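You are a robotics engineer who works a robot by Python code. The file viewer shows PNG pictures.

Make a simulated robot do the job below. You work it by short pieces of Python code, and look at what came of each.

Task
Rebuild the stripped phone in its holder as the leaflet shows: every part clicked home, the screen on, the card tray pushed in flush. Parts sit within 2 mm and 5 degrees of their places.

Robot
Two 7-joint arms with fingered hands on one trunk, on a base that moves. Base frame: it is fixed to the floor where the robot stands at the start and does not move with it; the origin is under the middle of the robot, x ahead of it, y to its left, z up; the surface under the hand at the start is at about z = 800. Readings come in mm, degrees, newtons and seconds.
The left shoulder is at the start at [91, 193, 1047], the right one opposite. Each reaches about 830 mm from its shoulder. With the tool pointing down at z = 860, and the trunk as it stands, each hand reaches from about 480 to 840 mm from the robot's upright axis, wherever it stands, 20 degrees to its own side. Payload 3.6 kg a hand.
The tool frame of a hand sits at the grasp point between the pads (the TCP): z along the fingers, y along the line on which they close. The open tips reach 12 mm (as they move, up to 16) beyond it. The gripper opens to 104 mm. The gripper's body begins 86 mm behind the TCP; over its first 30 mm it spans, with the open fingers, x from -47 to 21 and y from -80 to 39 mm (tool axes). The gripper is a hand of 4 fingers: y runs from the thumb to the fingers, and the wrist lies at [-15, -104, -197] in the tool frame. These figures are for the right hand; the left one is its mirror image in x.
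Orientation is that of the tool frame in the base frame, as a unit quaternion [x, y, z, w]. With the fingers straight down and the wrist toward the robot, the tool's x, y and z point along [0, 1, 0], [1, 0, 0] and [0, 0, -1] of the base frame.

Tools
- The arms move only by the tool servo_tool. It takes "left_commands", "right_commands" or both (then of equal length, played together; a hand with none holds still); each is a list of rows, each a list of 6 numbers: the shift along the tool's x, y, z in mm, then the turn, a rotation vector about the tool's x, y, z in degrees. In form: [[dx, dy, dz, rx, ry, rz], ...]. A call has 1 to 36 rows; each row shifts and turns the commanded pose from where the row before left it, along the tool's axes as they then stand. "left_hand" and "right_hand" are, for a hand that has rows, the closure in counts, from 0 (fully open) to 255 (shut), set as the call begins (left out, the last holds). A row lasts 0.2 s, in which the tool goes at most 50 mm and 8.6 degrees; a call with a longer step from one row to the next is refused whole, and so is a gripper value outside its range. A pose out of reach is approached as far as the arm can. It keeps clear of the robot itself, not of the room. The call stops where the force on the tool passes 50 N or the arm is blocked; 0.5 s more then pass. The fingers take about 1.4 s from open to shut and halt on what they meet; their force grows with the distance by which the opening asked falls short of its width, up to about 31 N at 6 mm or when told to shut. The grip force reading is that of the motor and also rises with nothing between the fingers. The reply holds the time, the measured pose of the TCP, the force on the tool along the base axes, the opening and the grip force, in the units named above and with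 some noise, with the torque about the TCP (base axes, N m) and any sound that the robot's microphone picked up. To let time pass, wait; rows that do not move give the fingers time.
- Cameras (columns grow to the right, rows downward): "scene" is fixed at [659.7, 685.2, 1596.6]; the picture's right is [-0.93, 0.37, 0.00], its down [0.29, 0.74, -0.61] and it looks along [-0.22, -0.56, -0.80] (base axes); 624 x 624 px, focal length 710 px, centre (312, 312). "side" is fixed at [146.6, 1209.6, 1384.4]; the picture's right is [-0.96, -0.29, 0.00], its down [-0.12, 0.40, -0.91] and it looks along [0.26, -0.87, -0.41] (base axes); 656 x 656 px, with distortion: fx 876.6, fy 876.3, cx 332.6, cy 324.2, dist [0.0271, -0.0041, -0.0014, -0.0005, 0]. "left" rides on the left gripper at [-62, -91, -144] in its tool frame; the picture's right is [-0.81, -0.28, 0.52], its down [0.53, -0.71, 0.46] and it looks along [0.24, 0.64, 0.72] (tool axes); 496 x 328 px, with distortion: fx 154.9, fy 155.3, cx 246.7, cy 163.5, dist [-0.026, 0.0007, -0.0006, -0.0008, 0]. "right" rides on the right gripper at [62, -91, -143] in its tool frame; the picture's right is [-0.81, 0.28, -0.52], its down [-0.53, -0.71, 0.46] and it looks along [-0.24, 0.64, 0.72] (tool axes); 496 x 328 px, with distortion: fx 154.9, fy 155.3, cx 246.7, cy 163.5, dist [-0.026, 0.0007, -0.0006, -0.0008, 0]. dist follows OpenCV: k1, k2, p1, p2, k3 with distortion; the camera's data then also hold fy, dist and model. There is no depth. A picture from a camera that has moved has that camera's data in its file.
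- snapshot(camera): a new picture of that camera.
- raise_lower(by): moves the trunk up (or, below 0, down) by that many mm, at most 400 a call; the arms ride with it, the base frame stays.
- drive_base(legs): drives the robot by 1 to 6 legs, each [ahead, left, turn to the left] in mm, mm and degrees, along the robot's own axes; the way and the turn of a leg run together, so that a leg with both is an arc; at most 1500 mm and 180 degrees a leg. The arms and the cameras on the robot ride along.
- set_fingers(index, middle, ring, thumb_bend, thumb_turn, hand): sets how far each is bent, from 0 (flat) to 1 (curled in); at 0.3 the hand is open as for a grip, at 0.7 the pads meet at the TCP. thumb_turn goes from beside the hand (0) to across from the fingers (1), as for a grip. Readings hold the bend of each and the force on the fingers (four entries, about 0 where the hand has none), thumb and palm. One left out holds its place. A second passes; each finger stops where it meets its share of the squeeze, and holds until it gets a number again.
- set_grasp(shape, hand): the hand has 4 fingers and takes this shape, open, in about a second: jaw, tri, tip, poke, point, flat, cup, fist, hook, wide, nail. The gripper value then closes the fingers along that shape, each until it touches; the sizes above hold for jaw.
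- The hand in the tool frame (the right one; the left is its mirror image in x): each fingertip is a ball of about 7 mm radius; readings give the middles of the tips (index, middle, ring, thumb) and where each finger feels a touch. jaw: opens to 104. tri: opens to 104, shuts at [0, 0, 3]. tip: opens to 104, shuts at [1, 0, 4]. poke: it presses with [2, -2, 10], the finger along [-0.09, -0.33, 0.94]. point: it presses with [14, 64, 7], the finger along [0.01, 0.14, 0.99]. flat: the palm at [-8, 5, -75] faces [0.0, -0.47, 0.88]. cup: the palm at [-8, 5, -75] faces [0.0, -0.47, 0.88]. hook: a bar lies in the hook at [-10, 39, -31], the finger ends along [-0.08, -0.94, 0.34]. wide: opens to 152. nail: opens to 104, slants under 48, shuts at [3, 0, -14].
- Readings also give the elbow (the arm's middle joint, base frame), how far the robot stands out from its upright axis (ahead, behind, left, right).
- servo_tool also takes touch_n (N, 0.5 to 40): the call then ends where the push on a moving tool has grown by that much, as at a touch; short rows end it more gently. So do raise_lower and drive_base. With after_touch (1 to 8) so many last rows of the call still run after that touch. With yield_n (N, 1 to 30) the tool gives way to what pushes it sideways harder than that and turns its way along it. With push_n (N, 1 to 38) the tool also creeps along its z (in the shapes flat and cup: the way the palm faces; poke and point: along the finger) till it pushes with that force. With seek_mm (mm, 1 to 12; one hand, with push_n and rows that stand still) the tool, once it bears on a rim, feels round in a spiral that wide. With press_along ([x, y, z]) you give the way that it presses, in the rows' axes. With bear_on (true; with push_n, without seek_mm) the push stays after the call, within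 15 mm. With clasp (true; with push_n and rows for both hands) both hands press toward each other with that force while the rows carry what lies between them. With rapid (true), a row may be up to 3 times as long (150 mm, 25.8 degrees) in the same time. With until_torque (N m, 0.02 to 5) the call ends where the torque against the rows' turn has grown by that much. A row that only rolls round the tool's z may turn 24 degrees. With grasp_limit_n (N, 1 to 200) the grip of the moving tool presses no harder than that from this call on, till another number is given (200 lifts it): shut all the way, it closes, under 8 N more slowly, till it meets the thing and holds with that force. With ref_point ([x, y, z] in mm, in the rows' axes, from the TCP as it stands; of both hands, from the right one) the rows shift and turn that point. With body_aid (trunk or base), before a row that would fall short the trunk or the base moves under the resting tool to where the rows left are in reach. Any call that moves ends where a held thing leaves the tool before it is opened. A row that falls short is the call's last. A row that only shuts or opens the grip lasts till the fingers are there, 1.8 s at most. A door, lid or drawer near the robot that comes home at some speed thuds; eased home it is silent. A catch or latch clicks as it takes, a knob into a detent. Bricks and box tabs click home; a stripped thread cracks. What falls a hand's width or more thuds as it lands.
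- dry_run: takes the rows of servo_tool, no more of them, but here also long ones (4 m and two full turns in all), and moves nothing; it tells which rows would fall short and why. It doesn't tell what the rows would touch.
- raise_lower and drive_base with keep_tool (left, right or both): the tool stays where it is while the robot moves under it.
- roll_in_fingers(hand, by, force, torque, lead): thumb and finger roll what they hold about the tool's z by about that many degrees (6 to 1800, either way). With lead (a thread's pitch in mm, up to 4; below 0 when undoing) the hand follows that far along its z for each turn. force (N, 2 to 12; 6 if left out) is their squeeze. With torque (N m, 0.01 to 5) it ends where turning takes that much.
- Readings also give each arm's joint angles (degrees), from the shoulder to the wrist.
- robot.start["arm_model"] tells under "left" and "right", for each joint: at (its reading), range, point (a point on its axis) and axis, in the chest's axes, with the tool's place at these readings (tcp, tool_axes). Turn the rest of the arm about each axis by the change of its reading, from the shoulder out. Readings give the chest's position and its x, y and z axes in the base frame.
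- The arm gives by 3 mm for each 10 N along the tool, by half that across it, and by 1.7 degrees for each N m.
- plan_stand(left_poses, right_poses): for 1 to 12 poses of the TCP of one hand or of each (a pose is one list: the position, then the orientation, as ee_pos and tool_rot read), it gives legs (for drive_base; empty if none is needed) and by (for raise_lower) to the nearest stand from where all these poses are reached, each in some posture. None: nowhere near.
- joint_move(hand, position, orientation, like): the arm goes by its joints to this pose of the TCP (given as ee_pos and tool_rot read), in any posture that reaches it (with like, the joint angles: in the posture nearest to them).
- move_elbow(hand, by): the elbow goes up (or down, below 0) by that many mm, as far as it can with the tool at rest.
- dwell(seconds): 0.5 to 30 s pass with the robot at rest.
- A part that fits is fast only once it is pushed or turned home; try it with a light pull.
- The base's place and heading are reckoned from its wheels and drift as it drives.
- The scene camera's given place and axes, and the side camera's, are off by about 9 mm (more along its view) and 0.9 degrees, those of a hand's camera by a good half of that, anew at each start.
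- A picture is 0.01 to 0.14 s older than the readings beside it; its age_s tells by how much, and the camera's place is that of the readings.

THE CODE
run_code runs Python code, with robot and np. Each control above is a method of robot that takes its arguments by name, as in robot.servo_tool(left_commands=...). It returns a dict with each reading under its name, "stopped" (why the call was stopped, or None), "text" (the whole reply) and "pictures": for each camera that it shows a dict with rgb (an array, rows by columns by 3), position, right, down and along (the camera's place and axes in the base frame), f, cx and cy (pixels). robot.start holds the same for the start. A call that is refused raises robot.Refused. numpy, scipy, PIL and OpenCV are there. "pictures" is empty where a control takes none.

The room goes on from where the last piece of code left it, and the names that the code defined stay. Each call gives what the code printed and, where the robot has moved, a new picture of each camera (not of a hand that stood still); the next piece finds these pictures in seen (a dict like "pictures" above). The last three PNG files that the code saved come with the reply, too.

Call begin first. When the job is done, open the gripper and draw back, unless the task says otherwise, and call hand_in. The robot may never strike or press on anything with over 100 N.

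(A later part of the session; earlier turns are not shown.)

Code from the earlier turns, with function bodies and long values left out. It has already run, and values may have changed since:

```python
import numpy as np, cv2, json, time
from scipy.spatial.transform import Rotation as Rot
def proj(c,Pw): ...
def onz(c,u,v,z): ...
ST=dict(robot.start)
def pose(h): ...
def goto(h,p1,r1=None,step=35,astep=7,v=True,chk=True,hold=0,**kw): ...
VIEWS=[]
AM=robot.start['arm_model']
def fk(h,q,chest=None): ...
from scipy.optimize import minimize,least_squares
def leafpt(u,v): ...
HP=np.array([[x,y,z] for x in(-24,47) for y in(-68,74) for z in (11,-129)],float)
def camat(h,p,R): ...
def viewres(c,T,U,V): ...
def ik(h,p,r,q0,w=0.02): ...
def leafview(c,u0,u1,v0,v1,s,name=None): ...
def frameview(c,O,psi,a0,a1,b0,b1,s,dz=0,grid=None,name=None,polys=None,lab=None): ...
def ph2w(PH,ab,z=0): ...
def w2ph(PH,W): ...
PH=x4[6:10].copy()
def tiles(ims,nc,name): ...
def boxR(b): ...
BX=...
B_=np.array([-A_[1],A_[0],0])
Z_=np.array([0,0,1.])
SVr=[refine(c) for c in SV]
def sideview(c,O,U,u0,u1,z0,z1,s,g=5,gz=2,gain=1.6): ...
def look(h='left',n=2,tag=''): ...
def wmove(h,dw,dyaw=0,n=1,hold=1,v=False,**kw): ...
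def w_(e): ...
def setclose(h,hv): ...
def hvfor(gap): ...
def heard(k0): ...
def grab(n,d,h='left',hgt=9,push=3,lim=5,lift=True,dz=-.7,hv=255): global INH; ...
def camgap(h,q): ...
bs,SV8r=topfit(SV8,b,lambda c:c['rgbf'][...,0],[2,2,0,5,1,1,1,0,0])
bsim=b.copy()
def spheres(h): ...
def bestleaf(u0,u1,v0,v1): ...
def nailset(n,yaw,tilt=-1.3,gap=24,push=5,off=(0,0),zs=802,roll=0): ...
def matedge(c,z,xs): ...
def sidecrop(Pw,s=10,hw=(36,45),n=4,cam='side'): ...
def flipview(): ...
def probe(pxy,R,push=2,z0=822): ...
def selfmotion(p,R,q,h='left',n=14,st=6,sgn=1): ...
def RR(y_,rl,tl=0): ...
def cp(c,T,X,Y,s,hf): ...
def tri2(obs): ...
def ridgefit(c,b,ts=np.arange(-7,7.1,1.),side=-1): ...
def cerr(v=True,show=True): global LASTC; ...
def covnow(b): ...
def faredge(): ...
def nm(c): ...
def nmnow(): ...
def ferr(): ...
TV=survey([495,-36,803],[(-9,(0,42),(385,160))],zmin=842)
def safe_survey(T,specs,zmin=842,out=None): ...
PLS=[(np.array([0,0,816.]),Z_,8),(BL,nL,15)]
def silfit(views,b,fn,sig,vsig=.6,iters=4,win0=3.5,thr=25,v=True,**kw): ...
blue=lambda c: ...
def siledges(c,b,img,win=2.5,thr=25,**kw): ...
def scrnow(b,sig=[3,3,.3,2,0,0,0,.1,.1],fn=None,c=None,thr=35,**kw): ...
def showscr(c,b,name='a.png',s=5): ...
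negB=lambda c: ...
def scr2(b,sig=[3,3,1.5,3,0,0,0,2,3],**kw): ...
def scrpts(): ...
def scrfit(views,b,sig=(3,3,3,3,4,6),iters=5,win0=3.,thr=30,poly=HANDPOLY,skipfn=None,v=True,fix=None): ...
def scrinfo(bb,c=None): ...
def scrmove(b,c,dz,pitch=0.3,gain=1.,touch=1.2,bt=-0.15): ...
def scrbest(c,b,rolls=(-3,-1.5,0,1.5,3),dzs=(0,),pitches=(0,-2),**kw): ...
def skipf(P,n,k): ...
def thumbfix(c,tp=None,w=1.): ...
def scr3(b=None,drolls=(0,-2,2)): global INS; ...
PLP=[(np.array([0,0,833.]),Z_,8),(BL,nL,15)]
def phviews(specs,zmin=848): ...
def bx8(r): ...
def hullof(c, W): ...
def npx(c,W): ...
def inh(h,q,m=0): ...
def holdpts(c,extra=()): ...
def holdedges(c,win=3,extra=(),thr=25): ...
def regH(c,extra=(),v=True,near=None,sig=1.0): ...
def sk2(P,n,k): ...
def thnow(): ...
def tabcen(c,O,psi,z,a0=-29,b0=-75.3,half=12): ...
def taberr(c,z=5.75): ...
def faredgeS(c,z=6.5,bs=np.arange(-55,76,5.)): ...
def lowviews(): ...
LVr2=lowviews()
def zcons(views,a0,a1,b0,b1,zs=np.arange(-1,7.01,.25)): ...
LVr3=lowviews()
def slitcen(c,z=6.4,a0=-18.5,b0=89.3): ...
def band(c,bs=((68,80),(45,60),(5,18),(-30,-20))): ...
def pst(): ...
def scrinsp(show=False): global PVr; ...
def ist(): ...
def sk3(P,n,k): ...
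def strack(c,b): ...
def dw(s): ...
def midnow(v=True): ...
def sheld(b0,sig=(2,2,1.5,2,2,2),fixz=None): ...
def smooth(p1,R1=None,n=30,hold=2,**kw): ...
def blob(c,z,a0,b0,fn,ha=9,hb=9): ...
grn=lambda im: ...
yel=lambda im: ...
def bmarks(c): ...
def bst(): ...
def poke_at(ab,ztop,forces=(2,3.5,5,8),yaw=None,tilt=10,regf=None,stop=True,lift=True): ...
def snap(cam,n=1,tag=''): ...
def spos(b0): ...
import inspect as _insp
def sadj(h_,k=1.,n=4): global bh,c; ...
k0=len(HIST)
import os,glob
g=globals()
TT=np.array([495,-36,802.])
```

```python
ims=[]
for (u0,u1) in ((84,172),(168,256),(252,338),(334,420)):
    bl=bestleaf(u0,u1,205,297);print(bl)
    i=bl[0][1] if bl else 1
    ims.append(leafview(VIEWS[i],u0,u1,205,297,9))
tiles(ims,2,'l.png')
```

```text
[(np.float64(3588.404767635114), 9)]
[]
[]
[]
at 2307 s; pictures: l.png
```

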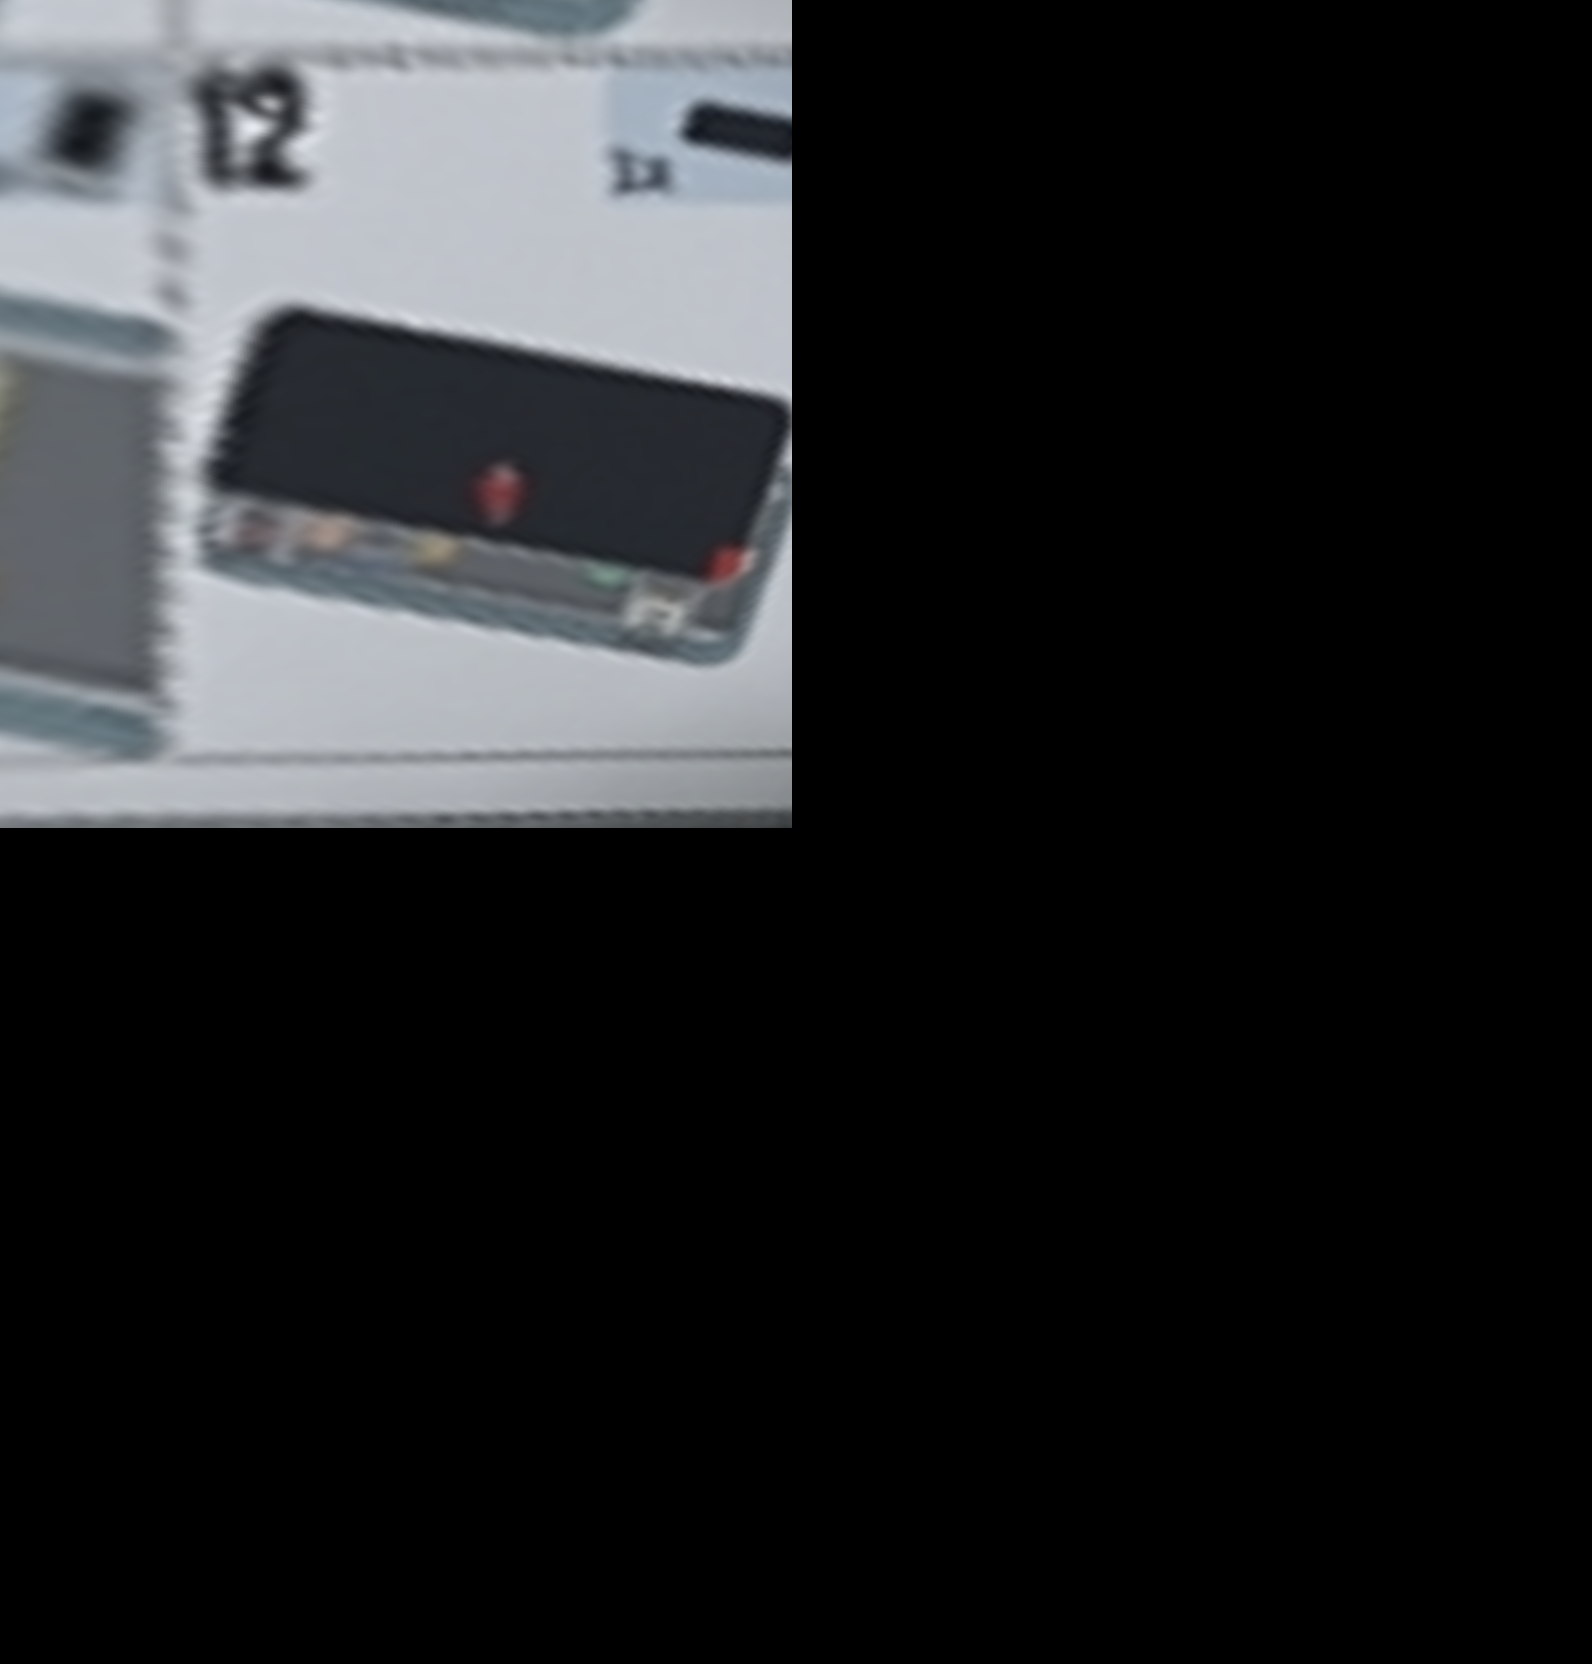

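```python
allv=[]
for k,v in list(globals().items()):
    if isinstance(v,list) and len(v) and isinstance(v[0],dict) and 'position' in v[0]:
        for i,cc in enumerate(v):
            if isinstance(cc,dict) and 'position' in cc and ('rgb' in cc or 'rgbf' in cc): allv.append((k,i,cc))
    elif isinstance(v,dict) and 'position' in v and 'rgb' in v: allv.append((k,-1,v))
ims=[]
for (u0,u1) in ((168,256),(252,338),(334,420)):
    best=[]
    for j,(k,i,cc) in enumerate(allv):
        try: q=proj(cc,np.array([leafpt(u,v) for u in (u0,u1) for v in (210,290)]))
        except Exception: continue
        if np.isnan(q).any(): continue
        H_,W_=cc['rgb'].shape[:2]
        ok=q[:,0].min()>0 and q[:,0].max()<W_ and q[:,1].min()>-5 and q[:,1].max()<H_+5 and (W_!=496 or q[:,0].min()>245 or q[:,1].max()<125)
        if ok: best.append((abs(float(np.cross(q[1]-q[0],q[2]-q[0]))),j))
    best=sorted(best)[::-1][:2];print([(round(a),allv[j][:2]) for a,j in best])
    for a,j in best: ims.append(leafview(allv[j][2],u0,u1,205,297,7))
tiles(ims[0::2]+ims[1::2],3,'l.png')
```

```text
[(4024, ('VIEWS', 459)), (3965, ('LCV', 3))]
[(3592, ('VIEWS', 622)), (3547, ('allS', 4))]
[(2824, ('VIEWS', 51)), (2821, ('VIEWS', 55))]
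at 2307 s; pictures: l.png
```

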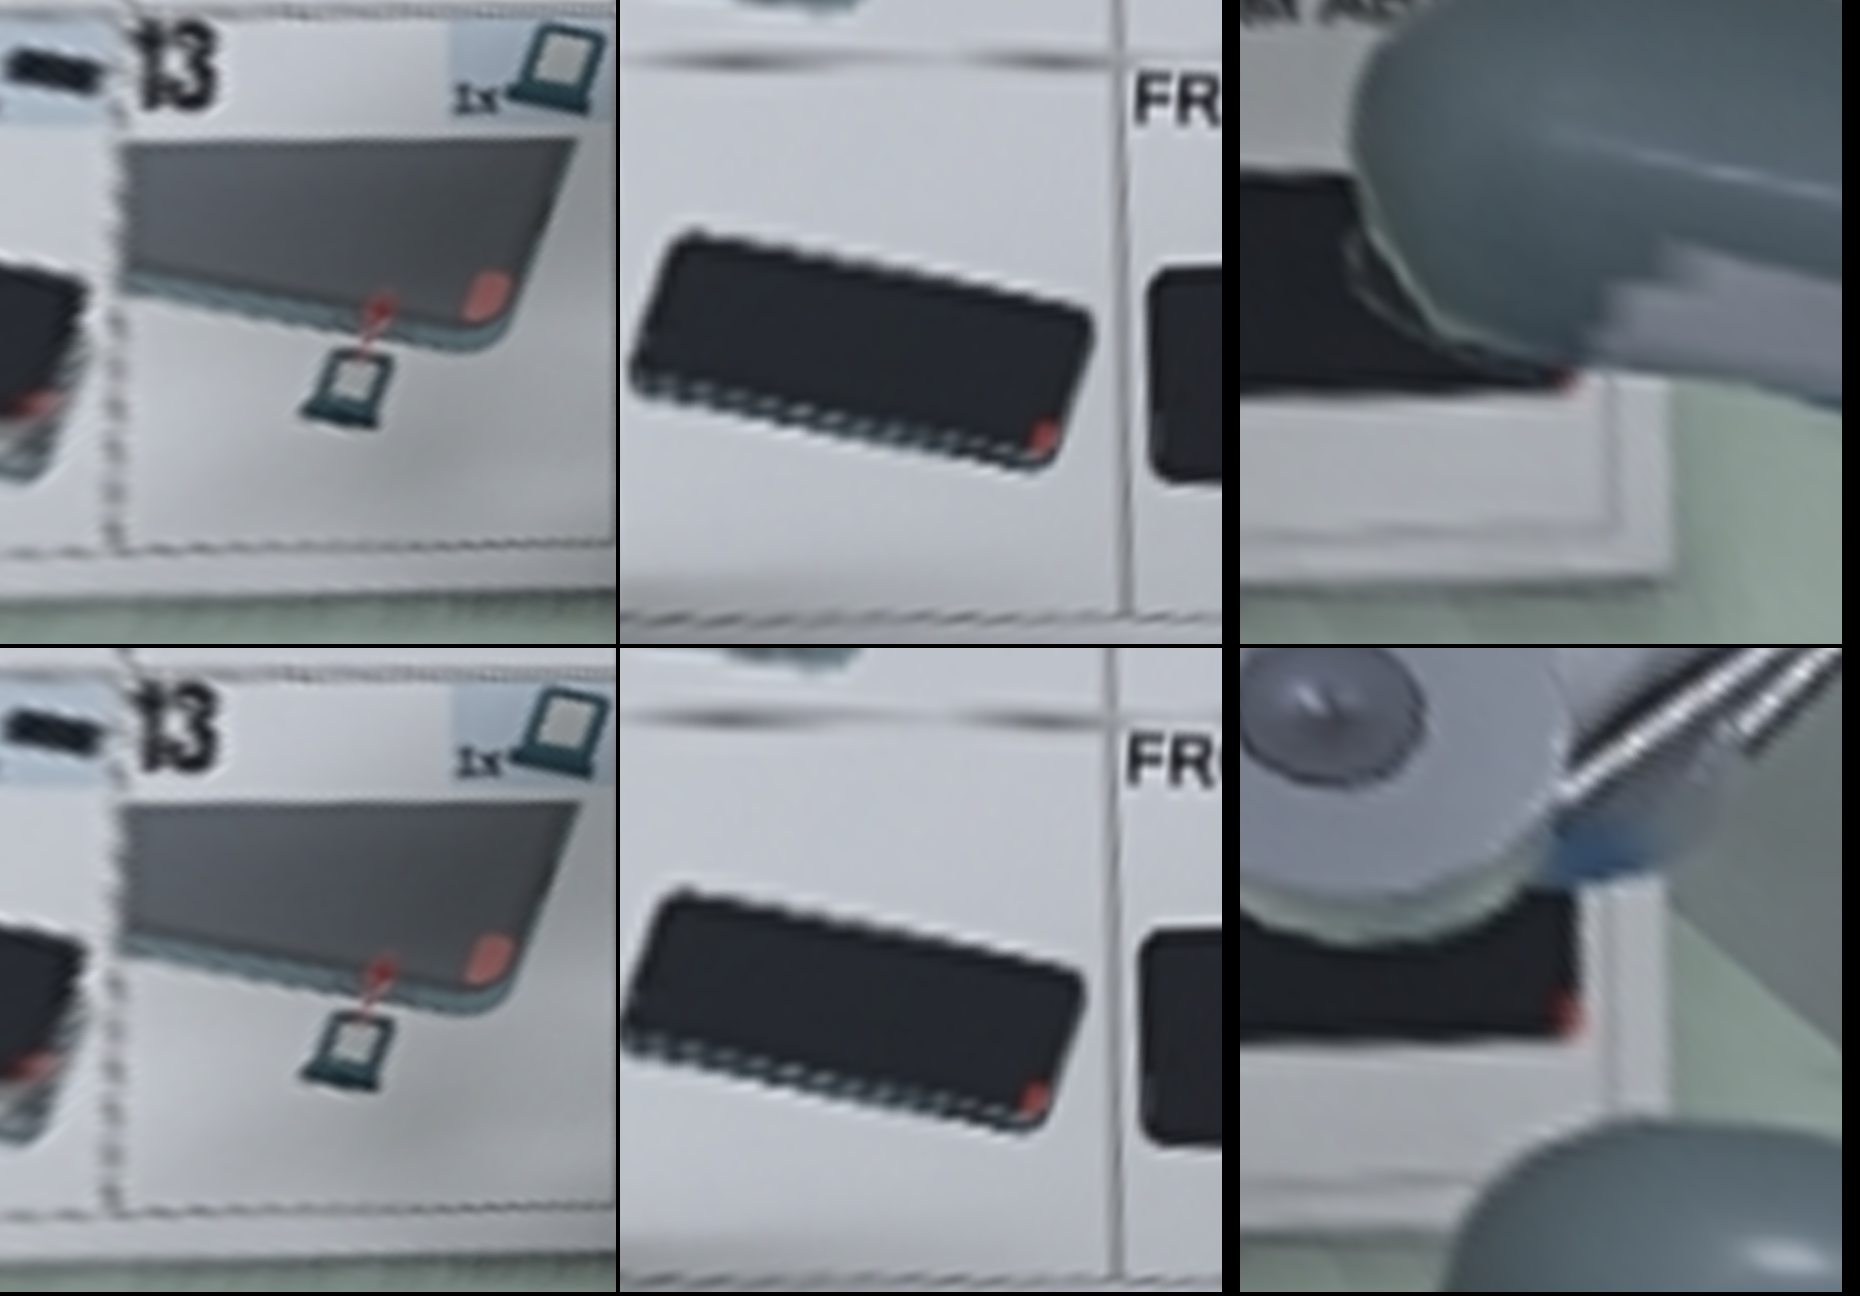

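```python
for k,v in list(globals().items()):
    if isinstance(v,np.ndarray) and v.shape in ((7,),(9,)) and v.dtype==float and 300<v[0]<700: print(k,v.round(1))
print('HP',HP.shape,HP.min(0),HP.max(0));print(HP)
print(PLP,PLS)
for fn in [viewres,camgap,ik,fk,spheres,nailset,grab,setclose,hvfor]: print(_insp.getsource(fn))
sc=robot.start['pictures']['scene'];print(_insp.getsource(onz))
```

```text
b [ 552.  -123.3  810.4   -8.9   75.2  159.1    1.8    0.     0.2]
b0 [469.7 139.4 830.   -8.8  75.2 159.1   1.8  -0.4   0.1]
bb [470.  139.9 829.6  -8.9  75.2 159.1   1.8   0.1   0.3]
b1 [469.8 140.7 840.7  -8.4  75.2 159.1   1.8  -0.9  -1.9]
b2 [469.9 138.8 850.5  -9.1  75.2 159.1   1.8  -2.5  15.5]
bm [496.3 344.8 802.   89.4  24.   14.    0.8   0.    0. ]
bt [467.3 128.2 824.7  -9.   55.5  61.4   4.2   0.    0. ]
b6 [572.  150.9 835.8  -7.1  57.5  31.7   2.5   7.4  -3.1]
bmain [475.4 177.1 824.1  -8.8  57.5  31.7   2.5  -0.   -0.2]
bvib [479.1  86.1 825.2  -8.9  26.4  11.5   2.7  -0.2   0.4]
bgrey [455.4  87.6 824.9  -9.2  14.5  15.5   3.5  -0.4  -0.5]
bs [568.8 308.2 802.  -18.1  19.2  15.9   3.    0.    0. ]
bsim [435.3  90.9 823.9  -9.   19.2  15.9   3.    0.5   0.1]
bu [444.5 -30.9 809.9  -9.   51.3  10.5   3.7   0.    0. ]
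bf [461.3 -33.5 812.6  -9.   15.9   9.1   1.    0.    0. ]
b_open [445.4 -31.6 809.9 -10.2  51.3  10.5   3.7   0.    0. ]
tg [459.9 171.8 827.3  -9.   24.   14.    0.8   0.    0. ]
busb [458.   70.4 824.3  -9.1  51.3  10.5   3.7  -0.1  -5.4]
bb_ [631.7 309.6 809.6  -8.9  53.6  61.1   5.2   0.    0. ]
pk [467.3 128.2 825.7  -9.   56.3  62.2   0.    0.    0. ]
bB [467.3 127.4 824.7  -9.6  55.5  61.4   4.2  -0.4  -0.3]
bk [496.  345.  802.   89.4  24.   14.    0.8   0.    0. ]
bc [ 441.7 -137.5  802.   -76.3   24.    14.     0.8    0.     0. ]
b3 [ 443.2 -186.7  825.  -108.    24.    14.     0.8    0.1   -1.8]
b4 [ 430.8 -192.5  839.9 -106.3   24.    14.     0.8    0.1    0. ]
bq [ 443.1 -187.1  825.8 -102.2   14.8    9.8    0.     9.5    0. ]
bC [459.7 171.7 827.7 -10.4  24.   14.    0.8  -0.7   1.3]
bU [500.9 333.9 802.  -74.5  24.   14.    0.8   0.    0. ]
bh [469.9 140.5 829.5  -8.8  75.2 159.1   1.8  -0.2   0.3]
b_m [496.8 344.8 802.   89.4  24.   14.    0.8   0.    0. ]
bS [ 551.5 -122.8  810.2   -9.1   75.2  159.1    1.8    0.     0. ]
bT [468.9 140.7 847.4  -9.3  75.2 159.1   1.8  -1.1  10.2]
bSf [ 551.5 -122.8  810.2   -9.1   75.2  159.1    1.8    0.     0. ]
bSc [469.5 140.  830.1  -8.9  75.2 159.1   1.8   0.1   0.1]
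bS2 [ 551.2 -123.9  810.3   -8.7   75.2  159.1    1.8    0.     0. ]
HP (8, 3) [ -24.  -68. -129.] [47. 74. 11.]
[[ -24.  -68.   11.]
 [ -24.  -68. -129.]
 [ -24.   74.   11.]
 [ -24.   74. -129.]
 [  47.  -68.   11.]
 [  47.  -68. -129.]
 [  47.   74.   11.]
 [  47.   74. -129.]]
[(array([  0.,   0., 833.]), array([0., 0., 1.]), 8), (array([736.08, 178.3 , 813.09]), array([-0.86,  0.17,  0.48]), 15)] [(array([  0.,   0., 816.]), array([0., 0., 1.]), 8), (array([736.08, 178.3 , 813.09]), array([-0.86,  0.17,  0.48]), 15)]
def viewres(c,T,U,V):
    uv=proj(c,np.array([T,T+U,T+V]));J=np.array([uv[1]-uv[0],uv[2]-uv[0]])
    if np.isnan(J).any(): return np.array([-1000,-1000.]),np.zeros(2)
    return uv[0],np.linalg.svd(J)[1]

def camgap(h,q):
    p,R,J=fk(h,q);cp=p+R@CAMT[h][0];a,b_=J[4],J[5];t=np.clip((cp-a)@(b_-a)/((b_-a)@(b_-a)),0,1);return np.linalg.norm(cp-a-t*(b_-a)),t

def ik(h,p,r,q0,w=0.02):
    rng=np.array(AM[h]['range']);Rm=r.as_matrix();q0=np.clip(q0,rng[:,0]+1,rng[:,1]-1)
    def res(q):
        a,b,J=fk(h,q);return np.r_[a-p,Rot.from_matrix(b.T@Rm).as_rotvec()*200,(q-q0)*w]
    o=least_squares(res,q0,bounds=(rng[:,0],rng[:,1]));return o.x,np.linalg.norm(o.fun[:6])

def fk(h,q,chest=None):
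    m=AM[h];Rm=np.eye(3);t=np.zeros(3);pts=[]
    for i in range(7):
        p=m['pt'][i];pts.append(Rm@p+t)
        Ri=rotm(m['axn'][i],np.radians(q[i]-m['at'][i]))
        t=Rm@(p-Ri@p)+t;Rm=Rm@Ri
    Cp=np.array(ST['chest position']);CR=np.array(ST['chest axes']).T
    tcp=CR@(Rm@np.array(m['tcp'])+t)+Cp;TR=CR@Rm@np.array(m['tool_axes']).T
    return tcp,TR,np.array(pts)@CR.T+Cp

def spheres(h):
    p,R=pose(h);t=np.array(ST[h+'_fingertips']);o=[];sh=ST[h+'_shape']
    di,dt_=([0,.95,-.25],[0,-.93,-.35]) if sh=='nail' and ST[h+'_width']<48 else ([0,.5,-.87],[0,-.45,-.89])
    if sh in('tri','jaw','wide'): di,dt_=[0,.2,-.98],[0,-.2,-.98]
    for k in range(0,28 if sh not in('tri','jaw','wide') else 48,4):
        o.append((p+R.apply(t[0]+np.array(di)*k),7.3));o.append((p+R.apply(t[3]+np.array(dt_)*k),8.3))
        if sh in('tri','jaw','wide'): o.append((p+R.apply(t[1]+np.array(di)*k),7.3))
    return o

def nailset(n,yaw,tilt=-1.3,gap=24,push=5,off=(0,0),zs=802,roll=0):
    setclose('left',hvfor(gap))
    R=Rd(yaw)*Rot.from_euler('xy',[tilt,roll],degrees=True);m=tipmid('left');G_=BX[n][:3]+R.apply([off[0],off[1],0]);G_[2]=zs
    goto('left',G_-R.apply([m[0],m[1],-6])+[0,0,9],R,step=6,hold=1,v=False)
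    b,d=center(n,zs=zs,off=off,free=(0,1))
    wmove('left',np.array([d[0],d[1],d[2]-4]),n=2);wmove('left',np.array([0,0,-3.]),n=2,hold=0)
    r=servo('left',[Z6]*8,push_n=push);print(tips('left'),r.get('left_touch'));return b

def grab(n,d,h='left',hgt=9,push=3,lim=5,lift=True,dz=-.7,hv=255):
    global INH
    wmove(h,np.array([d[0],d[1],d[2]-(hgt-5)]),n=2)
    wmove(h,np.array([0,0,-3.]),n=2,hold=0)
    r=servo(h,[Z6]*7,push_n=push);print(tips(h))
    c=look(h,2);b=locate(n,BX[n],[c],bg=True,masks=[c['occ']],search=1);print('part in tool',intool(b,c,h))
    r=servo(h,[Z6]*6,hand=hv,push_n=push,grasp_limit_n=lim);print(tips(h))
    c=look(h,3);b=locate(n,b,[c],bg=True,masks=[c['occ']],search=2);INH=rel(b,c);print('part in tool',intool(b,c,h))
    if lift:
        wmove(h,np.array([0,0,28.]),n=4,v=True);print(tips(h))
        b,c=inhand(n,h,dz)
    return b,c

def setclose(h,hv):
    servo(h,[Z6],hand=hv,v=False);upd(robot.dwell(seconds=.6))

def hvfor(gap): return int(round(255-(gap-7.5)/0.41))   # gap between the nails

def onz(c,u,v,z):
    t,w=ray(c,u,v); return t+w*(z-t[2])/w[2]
at 2307 s; pictures: none, as the robot has not moved
```

```python
cs_=seen['scene'] if 'scene' in seen else robot.start['pictures']['scene']
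for uv in [(310,137),(362,300),(467,605)]: print(w2ph(PH,onz(cs_,*uv,799.3)),onz(cs_,*uv,799.3))
print(BX.keys(), BX.get('sim'))
# views of reader's near face
def facescore(cc,b):
    R=boxR(b);T=b[:3]+R.apply([-b[4]/2,0,1.5]);o=R.inv().apply(cc['position']-T)
    if o[0]>-10: return 0
    uv,s=viewres(cc,T,R.apply([0,1,0]),Z_)
    if not(250<uv[0]<490 and 5<uv[1]<322): return 0
    return s[1]
ims=[]
for b_ in (bs,bsim):
    sc_=sorted([(facescore(cc,b_),j) for j,(k,i,cc) in enumerate(allv) if cc['rgb'].shape[1]==496],reverse=True)
    seenp=[];n=0
    for s,j in sc_:
        cc=allv[j][2]
        if any(np.linalg.norm(cc['position']-q)<4 for q in seenp): continue
        seenp.append(cc['position']);R=boxR(b_);T=b_[:3]+R.apply([-b_[4]/2,0,0])
        print(round(s,2),allv[j][:2],R.inv().apply(cc['position']-T).round());ims.append(sideview(cc,T,R.apply([0,1,0]),-12,12,-4,10,24,gz=1));n+=1
        if n==6: break
tiles(ims,3,'a.png')
```

```text
[-105.99 -384.83  -26.37] [ 302.37 -235.26  799.3 ]
[-101.83  -17.39  -26.37] [364.03 126.99 799.3 ]
[-105.08  409.82  -26.37] [427.74 549.44 799.3 ]
dict_keys(['rcam', 'fcam', 'grey', 'ear', 'vib', 'batt', 'main', 'sim', 'usb', 'cover', 'covB']) [569.67 307.68 802.   -19.3   19.2   15.92   3.04   0.     0.  ]
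1.97 ('MV2', 2) [-65. -25.  65.]
1.08 ('VIEWS', 183) [-135.   41.   70.]
1.04 ('vv', 2) [-106.    4.  129.]
0.89 ('SV8r', 3) [-51.   2. 119.]
0.85 ('VIEWS', 290) [-48.   1. 121.]
0.85 ('SV', 3) [-128. -115.   90.]
2.05 ('VIEWS', 711) [-70.  -8.  47.]
2.02 ('LVs', 0) [-73.  -5.  44.]
1.99 ('SV', 1) [-73.  20.  46.]
1.96 ('VIEWS', 730) [-71.  57.  47.]
1.93 ('LVs', 1) [-72.  61.  45.]
0.83 ('VIEWS', 251) [-102.   39.   98.]
at 2307 s; pictures: a.png
```

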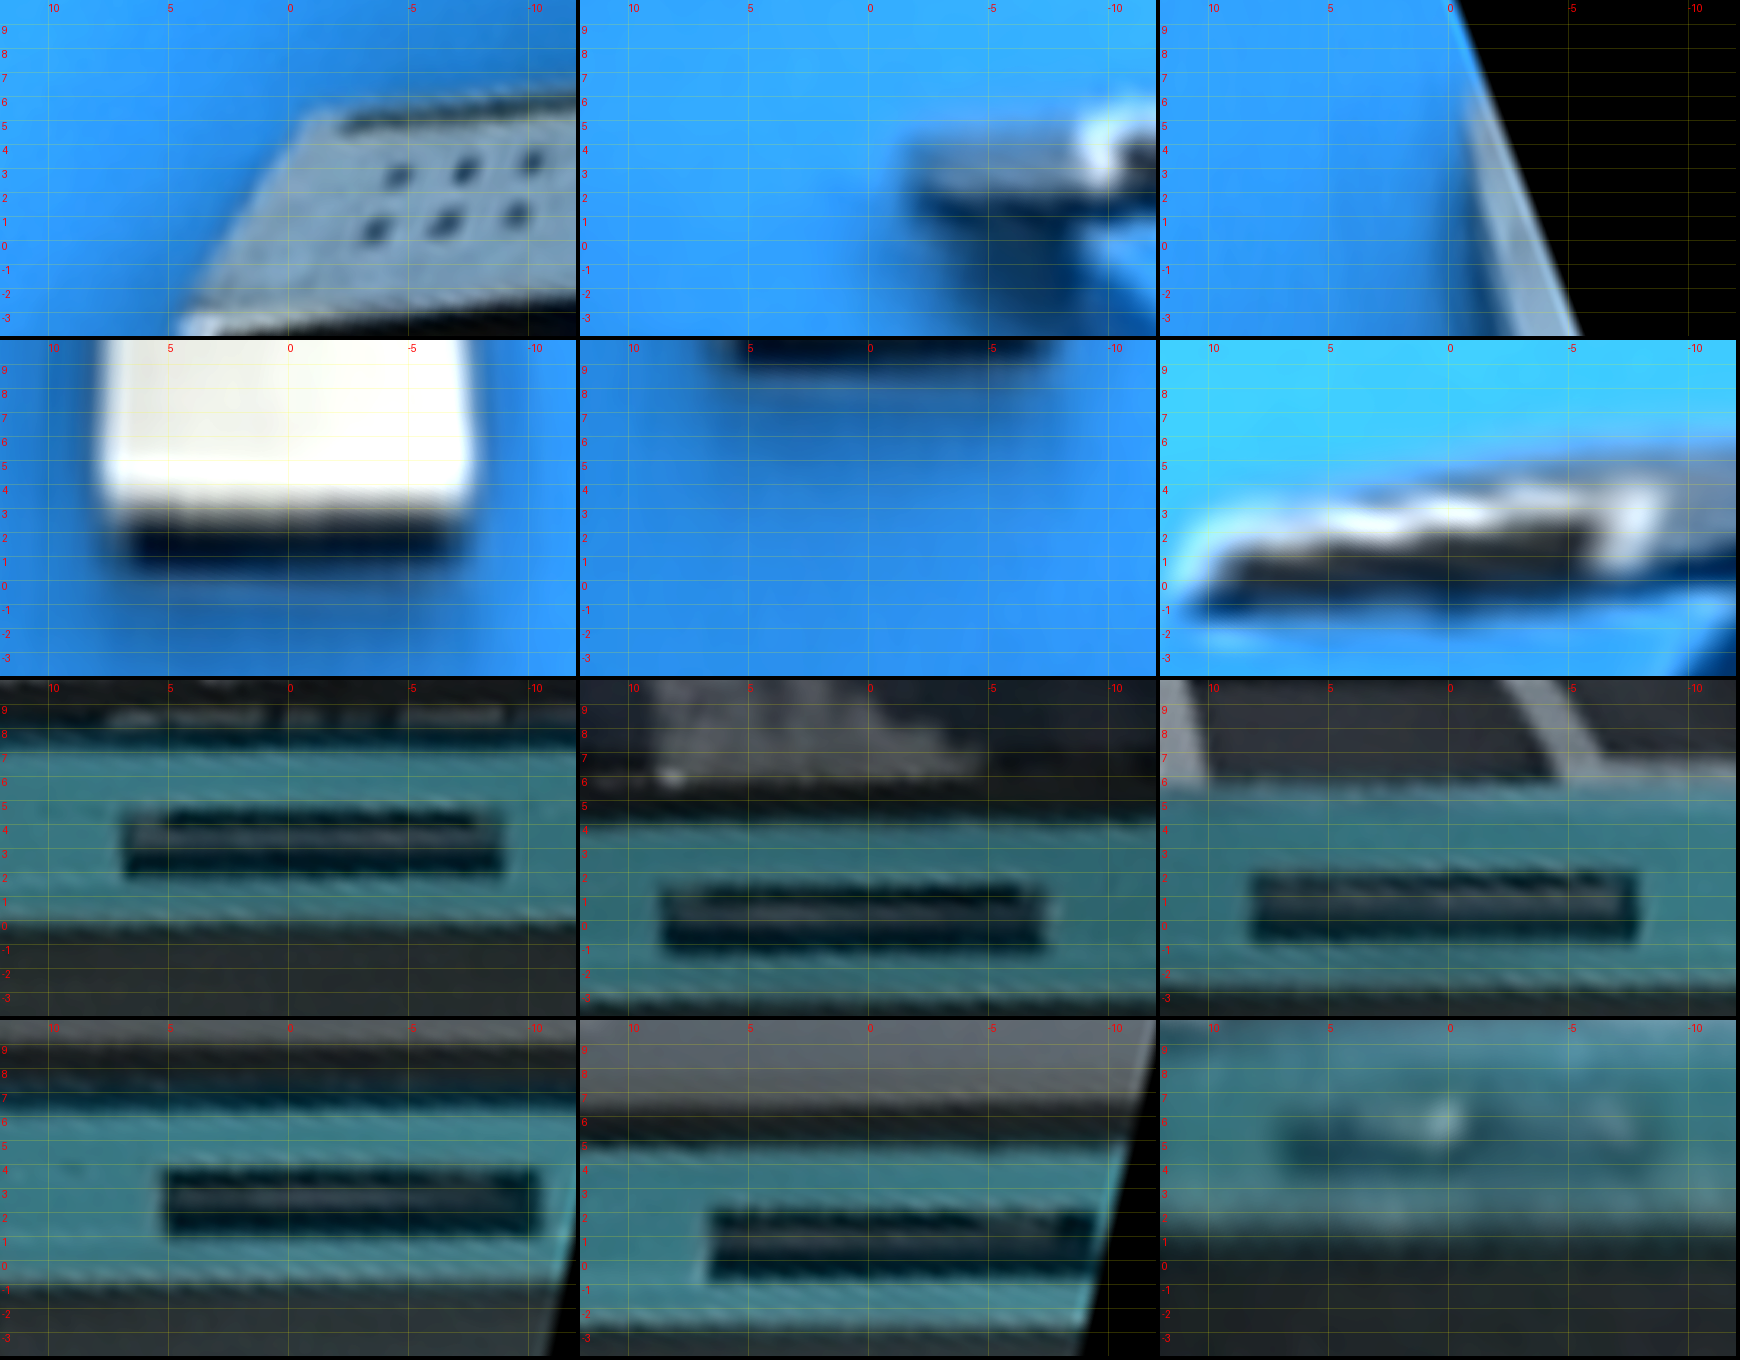

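```python
OBX=[(np.array([-106,-400,-70.]),np.array([600,800,-23.5])),(np.array([-47,-90,-30.]),np.array([47,112,-19.])),(np.array([-44,-75,-30.]),np.array([44,98,6.5])),
     (np.array([-30,-330,-30.]),np.array([170,-150,-14.])),(np.array([-60,160,-30.]),np.array([170,330,-14.]))]
def sdist(W):
    Q=w2ph(PH,W);d=[]
    for lo,hi in OBX:
        q=np.maximum(lo-Q,Q-hi);d.append(np.linalg.norm(np.maximum(q,0),axis=-1)+np.minimum(q.max(-1),0))
    d.append((W-PLP[1][0])@PLP[1][1]);return np.min(d,0)
def handpts(h,lo=(-28,-55,-129),hi=(47,41,10)):
    g=np.array(np.meshgrid(*[np.linspace(lo[i],hi[i],(3,4,6)[i]) for i in range(3)])).reshape(3,-1).T
    g=np.vstack([g,np.array(np.meshgrid([-21,47],[-80,39],[-116,-86])).reshape(3,-1).T])
    return g*([1,1,1] if h=='left' else [-1,1,1])
def armclear(h,q,hp=None):
    hp=handpts(h) if hp is None else hp
    p,R,J=fk(h,q);c=camat(h,p,R)
    pts=np.vstack([hp@R.T+p,c['position'],J[5],J[4],J[3],(J[4]+J[5])/2,(J[3]+J[4])/2]);rad=np.r_[np.zeros(len(hp)),25,55,70,75,70,70]
    return sdist(pts)-rad,p,R,c,J
def planlow(T,camw,h='left',q0=None,box=(285,450,50,280),m=6,hp=None,wq=2e-5,extra=None):
    q0=np.array(ST[h+'_joint angles'] if q0 is None else q0);rng=np.array(AM[h]['range'])
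    def res(q):
        cl,p,R,c,J=armclear(h,q,hp);v=T-c['position'];z=v@c['along'];uv=np.array([246.7+155*(v@c['right'])/max(z,5),163.5+155*(v@c['down'])/max(z,5)])
        return np.r_[(c['position']-camw)*.1,np.minimum(cl-m,0)*.5,np.maximum(0,[box[0]-uv[0],uv[0]-box[1],box[2]-uv[1],uv[1]-box[3]])*.05,(q-q0)*np.sqrt(wq),min(z-20,0)*.2,min(camgap(h,q)[0]-85,0)*.2,extra(q) if extra else []]
    o=least_squares(res,np.clip(q0,rng[:,0]+9,rng[:,1]-9),bounds=(rng[:,0]+8,rng[:,1]-8),diff_step=1e-4,max_nfev=120)
    cl,p,R,c,J=armclear(h,o.x,hp)
    print('cost',round(o.cost,2),'tcp',w2ph(PH,p).round(),'cam',w2ph(PH,c['position']).round(),'uv',proj(c,T[None])[0].round(),'cl',cl.min().round(1),'q',o.x.round(),'wrist',J[5].round(),'elb',J[3].round(),'gap',camgap(h,o.x)[0].round())
    return p,Rot.from_matrix(R),o.x
SLOT=ph2w(PH,[-38,-42],0.8)
print(AM['left']['range'],SVr[1]['q'],w2ph(PH,SVr[1]['tp']),SVr[1]['tr'].as_matrix().round(2),camgap('left',SVr[1]['q']))
LP=[planlow(SLOT,ph2w(PH,ab[:2],ab[2]),q0=SVr[1]['q']) for ab in ((-85,-42,8),(-100,-42,8),(-85,-20,10),(-75,-42,16))]
```

```text
[[-66.0, 170.0], [-23.0, 147.0], [-147.0, 147.0], [2.0, 144.0], [-164.0, 164.0], [-115.0, 115.0], [-172.0, 172.0]] [ 127.4   47.7 -111.5  139.7    0.4  -81.    28.5] [71.47  6.86 52.23] [[ 0.32  0.52  0.79]
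 [ 0.24 -0.85  0.46]
 [ 0.92  0.05 -0.4 ]] (np.float64(94.9624031619811), np.float64(1.0))
cost 0.01 tcp [86.  7. 45.] cam [-85. -42.   9.] uv [295. 136.] cl 5.9 q [ 119.   43. -113.  134.  -17.  -90.   35.] wrist [335. 108. 920.] elb [ 336.  384. 1008.] gap 95.0
cost 0.02 tcp [ 80. -42.  34.] cam [-100.  -42.    9.] uv [284. 173.] cl 6.0 q [ 119.   40. -113.  135.  -13.  -82.   19.] wrist [326.  96. 923.] elb [ 344.  373. 1007.] gap 95.0
cost 0.01 tcp [84. 34. 45.] cam [-85. -20.  10.] uv [284.  51.] cl 6.0 q [ 120.   47. -113.  135.  -17.  -87.   37.] wrist [339. 130. 921.] elb [ 319.  405. 1012.] gap 95.0
cost 0.0 tcp [99.  0. 44.] cam [-75. -42.  16.] uv [330. 140.] cl 6.0 q [ 121.   44. -112.  133.  -14.  -83.   38.] wrist [349. 113. 928.] elb [ 333.  389. 1015.] gap 95.0
at 2307 s; pictures: none, as the robot has not moved
```

```python
def pathsd(h,p1,R1,n=12,hp=None):
    p0,r0=pose(h);q=np.array(ST[h+'_joint angles']);out=[];dr=(r0.inv()*R1).as_rotvec()
    for s in np.linspace(0,1,n):
        q,e=ik(h,p0+(p1-p0)*s,r0*Rot.from_rotvec(dr*s),q);cl=armclear(h,q,hp)[0];out.append([cl[:-6].min(),cl[-6],cl[-5:].min(),e])
    out=np.array(out);print('path min hand/cam/arm',out.min(0)[:3].round(1),'ikerr',out[:,3].max().round(2),'q',q.round());return out
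def safego(h,p1,R1,m=4,hp=None,**kw):
    o=pathsd(h,p1,R1,hp=hp)
    if o[:,:3].min()<m or o[:,3].max()>1.5: raise RuntimeError('unsafe')
    return goto(h,p1,R1,hold=2,v=False,touch_n=None,**kw) if False else goto(h,p1,R1,hold=2,v=False,**kw)
p,R=pose('left');safego('left',p+[0,0,40],R)
p1,R1,q1=LP[3]
safego('left',p1+[0,0,45],R1)
safego('left',p1+[0,0,10],R1,step=15)
c=look('left',4);print(w2ph(PH,c['position']),c['q'],armclear('left',c['q'])[0].min())
SL=[c]
```

```text
path min hand/cam/arm [ 15.6  90.  150. ] ikerr 0.0 q [ 156.   28. -120.  118.   90. -115.  105.]
path min hand/cam/arm [ 39.8  37.7 102.2] ikerr 0.01 q [ 160.   22. -147.  136.    2.  -85.   74.]
path min hand/cam/arm [15.8 11.6 71.9] ikerr 0.0 q [ 145.   31. -138.  133.   -6.  -87.   61.]
[-75.76 -41.13  22.77] [ 141.1   34.6 -132.9  133.5   -7.4  -86.7   56.4] 13.072666816295843
at 2312 s; pictures: scene, left, side
```

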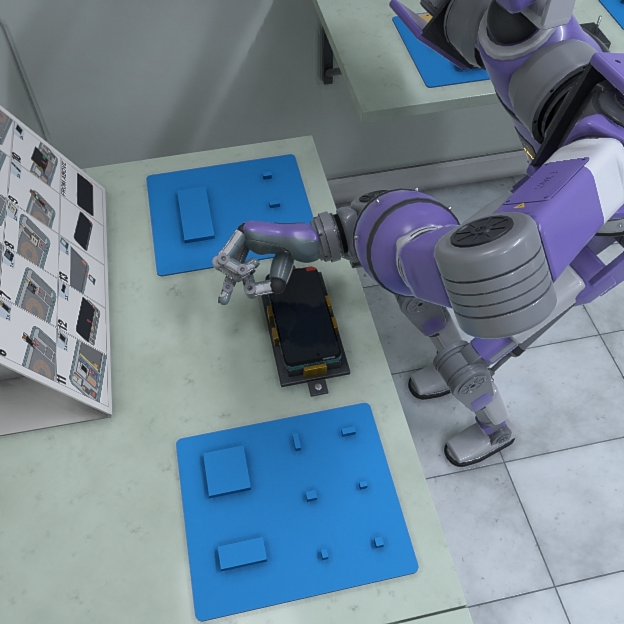

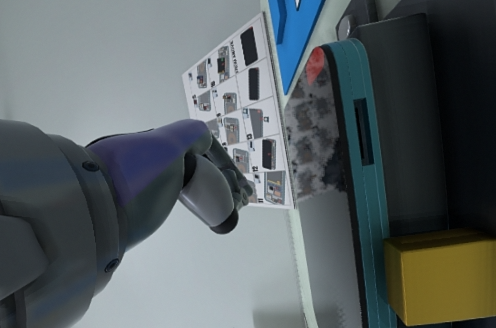

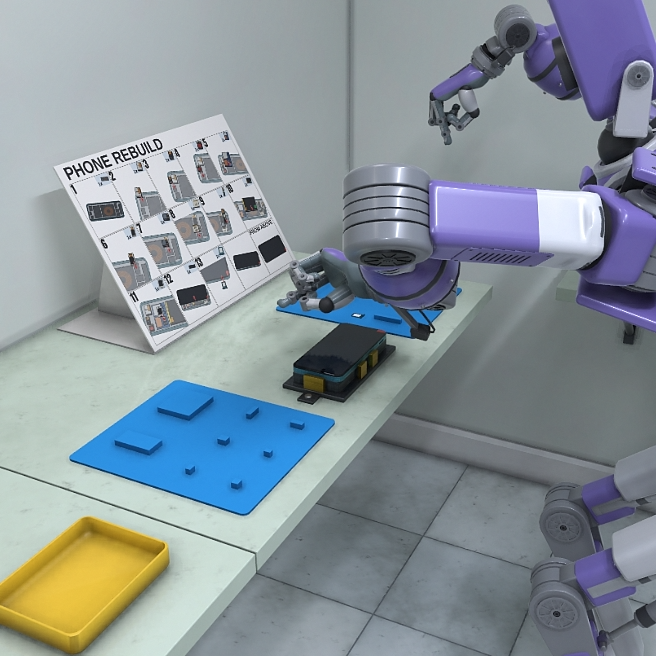

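```python
p,R=pose('left')
o=pathsd('left',p+w_([-6,0,-19]),R);print(o[-1])
r=wmove('left',w_([-3,0,-9.5]),n=3,hold=2,touch_n=3);SL.append(look('left',8))
r=wmove('left',w_([-3,0,-9.5]),n=3,hold=2,touch_n=3);SL.append(look('left',8))
print([w2ph(PH,c['position']).round(1) for c in SL])
tiles([sideview(c,ph2w(PH,[-38,0]),B_,-56,-28,-8,10,32,gz=1,gain=g_) for c in SL for g_ in (1.6,4)],2,'a.png')
```

```text
path min hand/cam/arm [-3.2  5.8 61.1] ikerr 0.0 q [ 138.   33. -134.  133.  -10.  -89.   58.]
[-3.24  5.84 61.06  0.  ]
[array([-75.8, -41.1,  22.8]), array([-79.7, -40.2,  13.7]), array([-81.6, -41.3,   4.8])]
at 2315 s; pictures: scene, left, side, a.png
```

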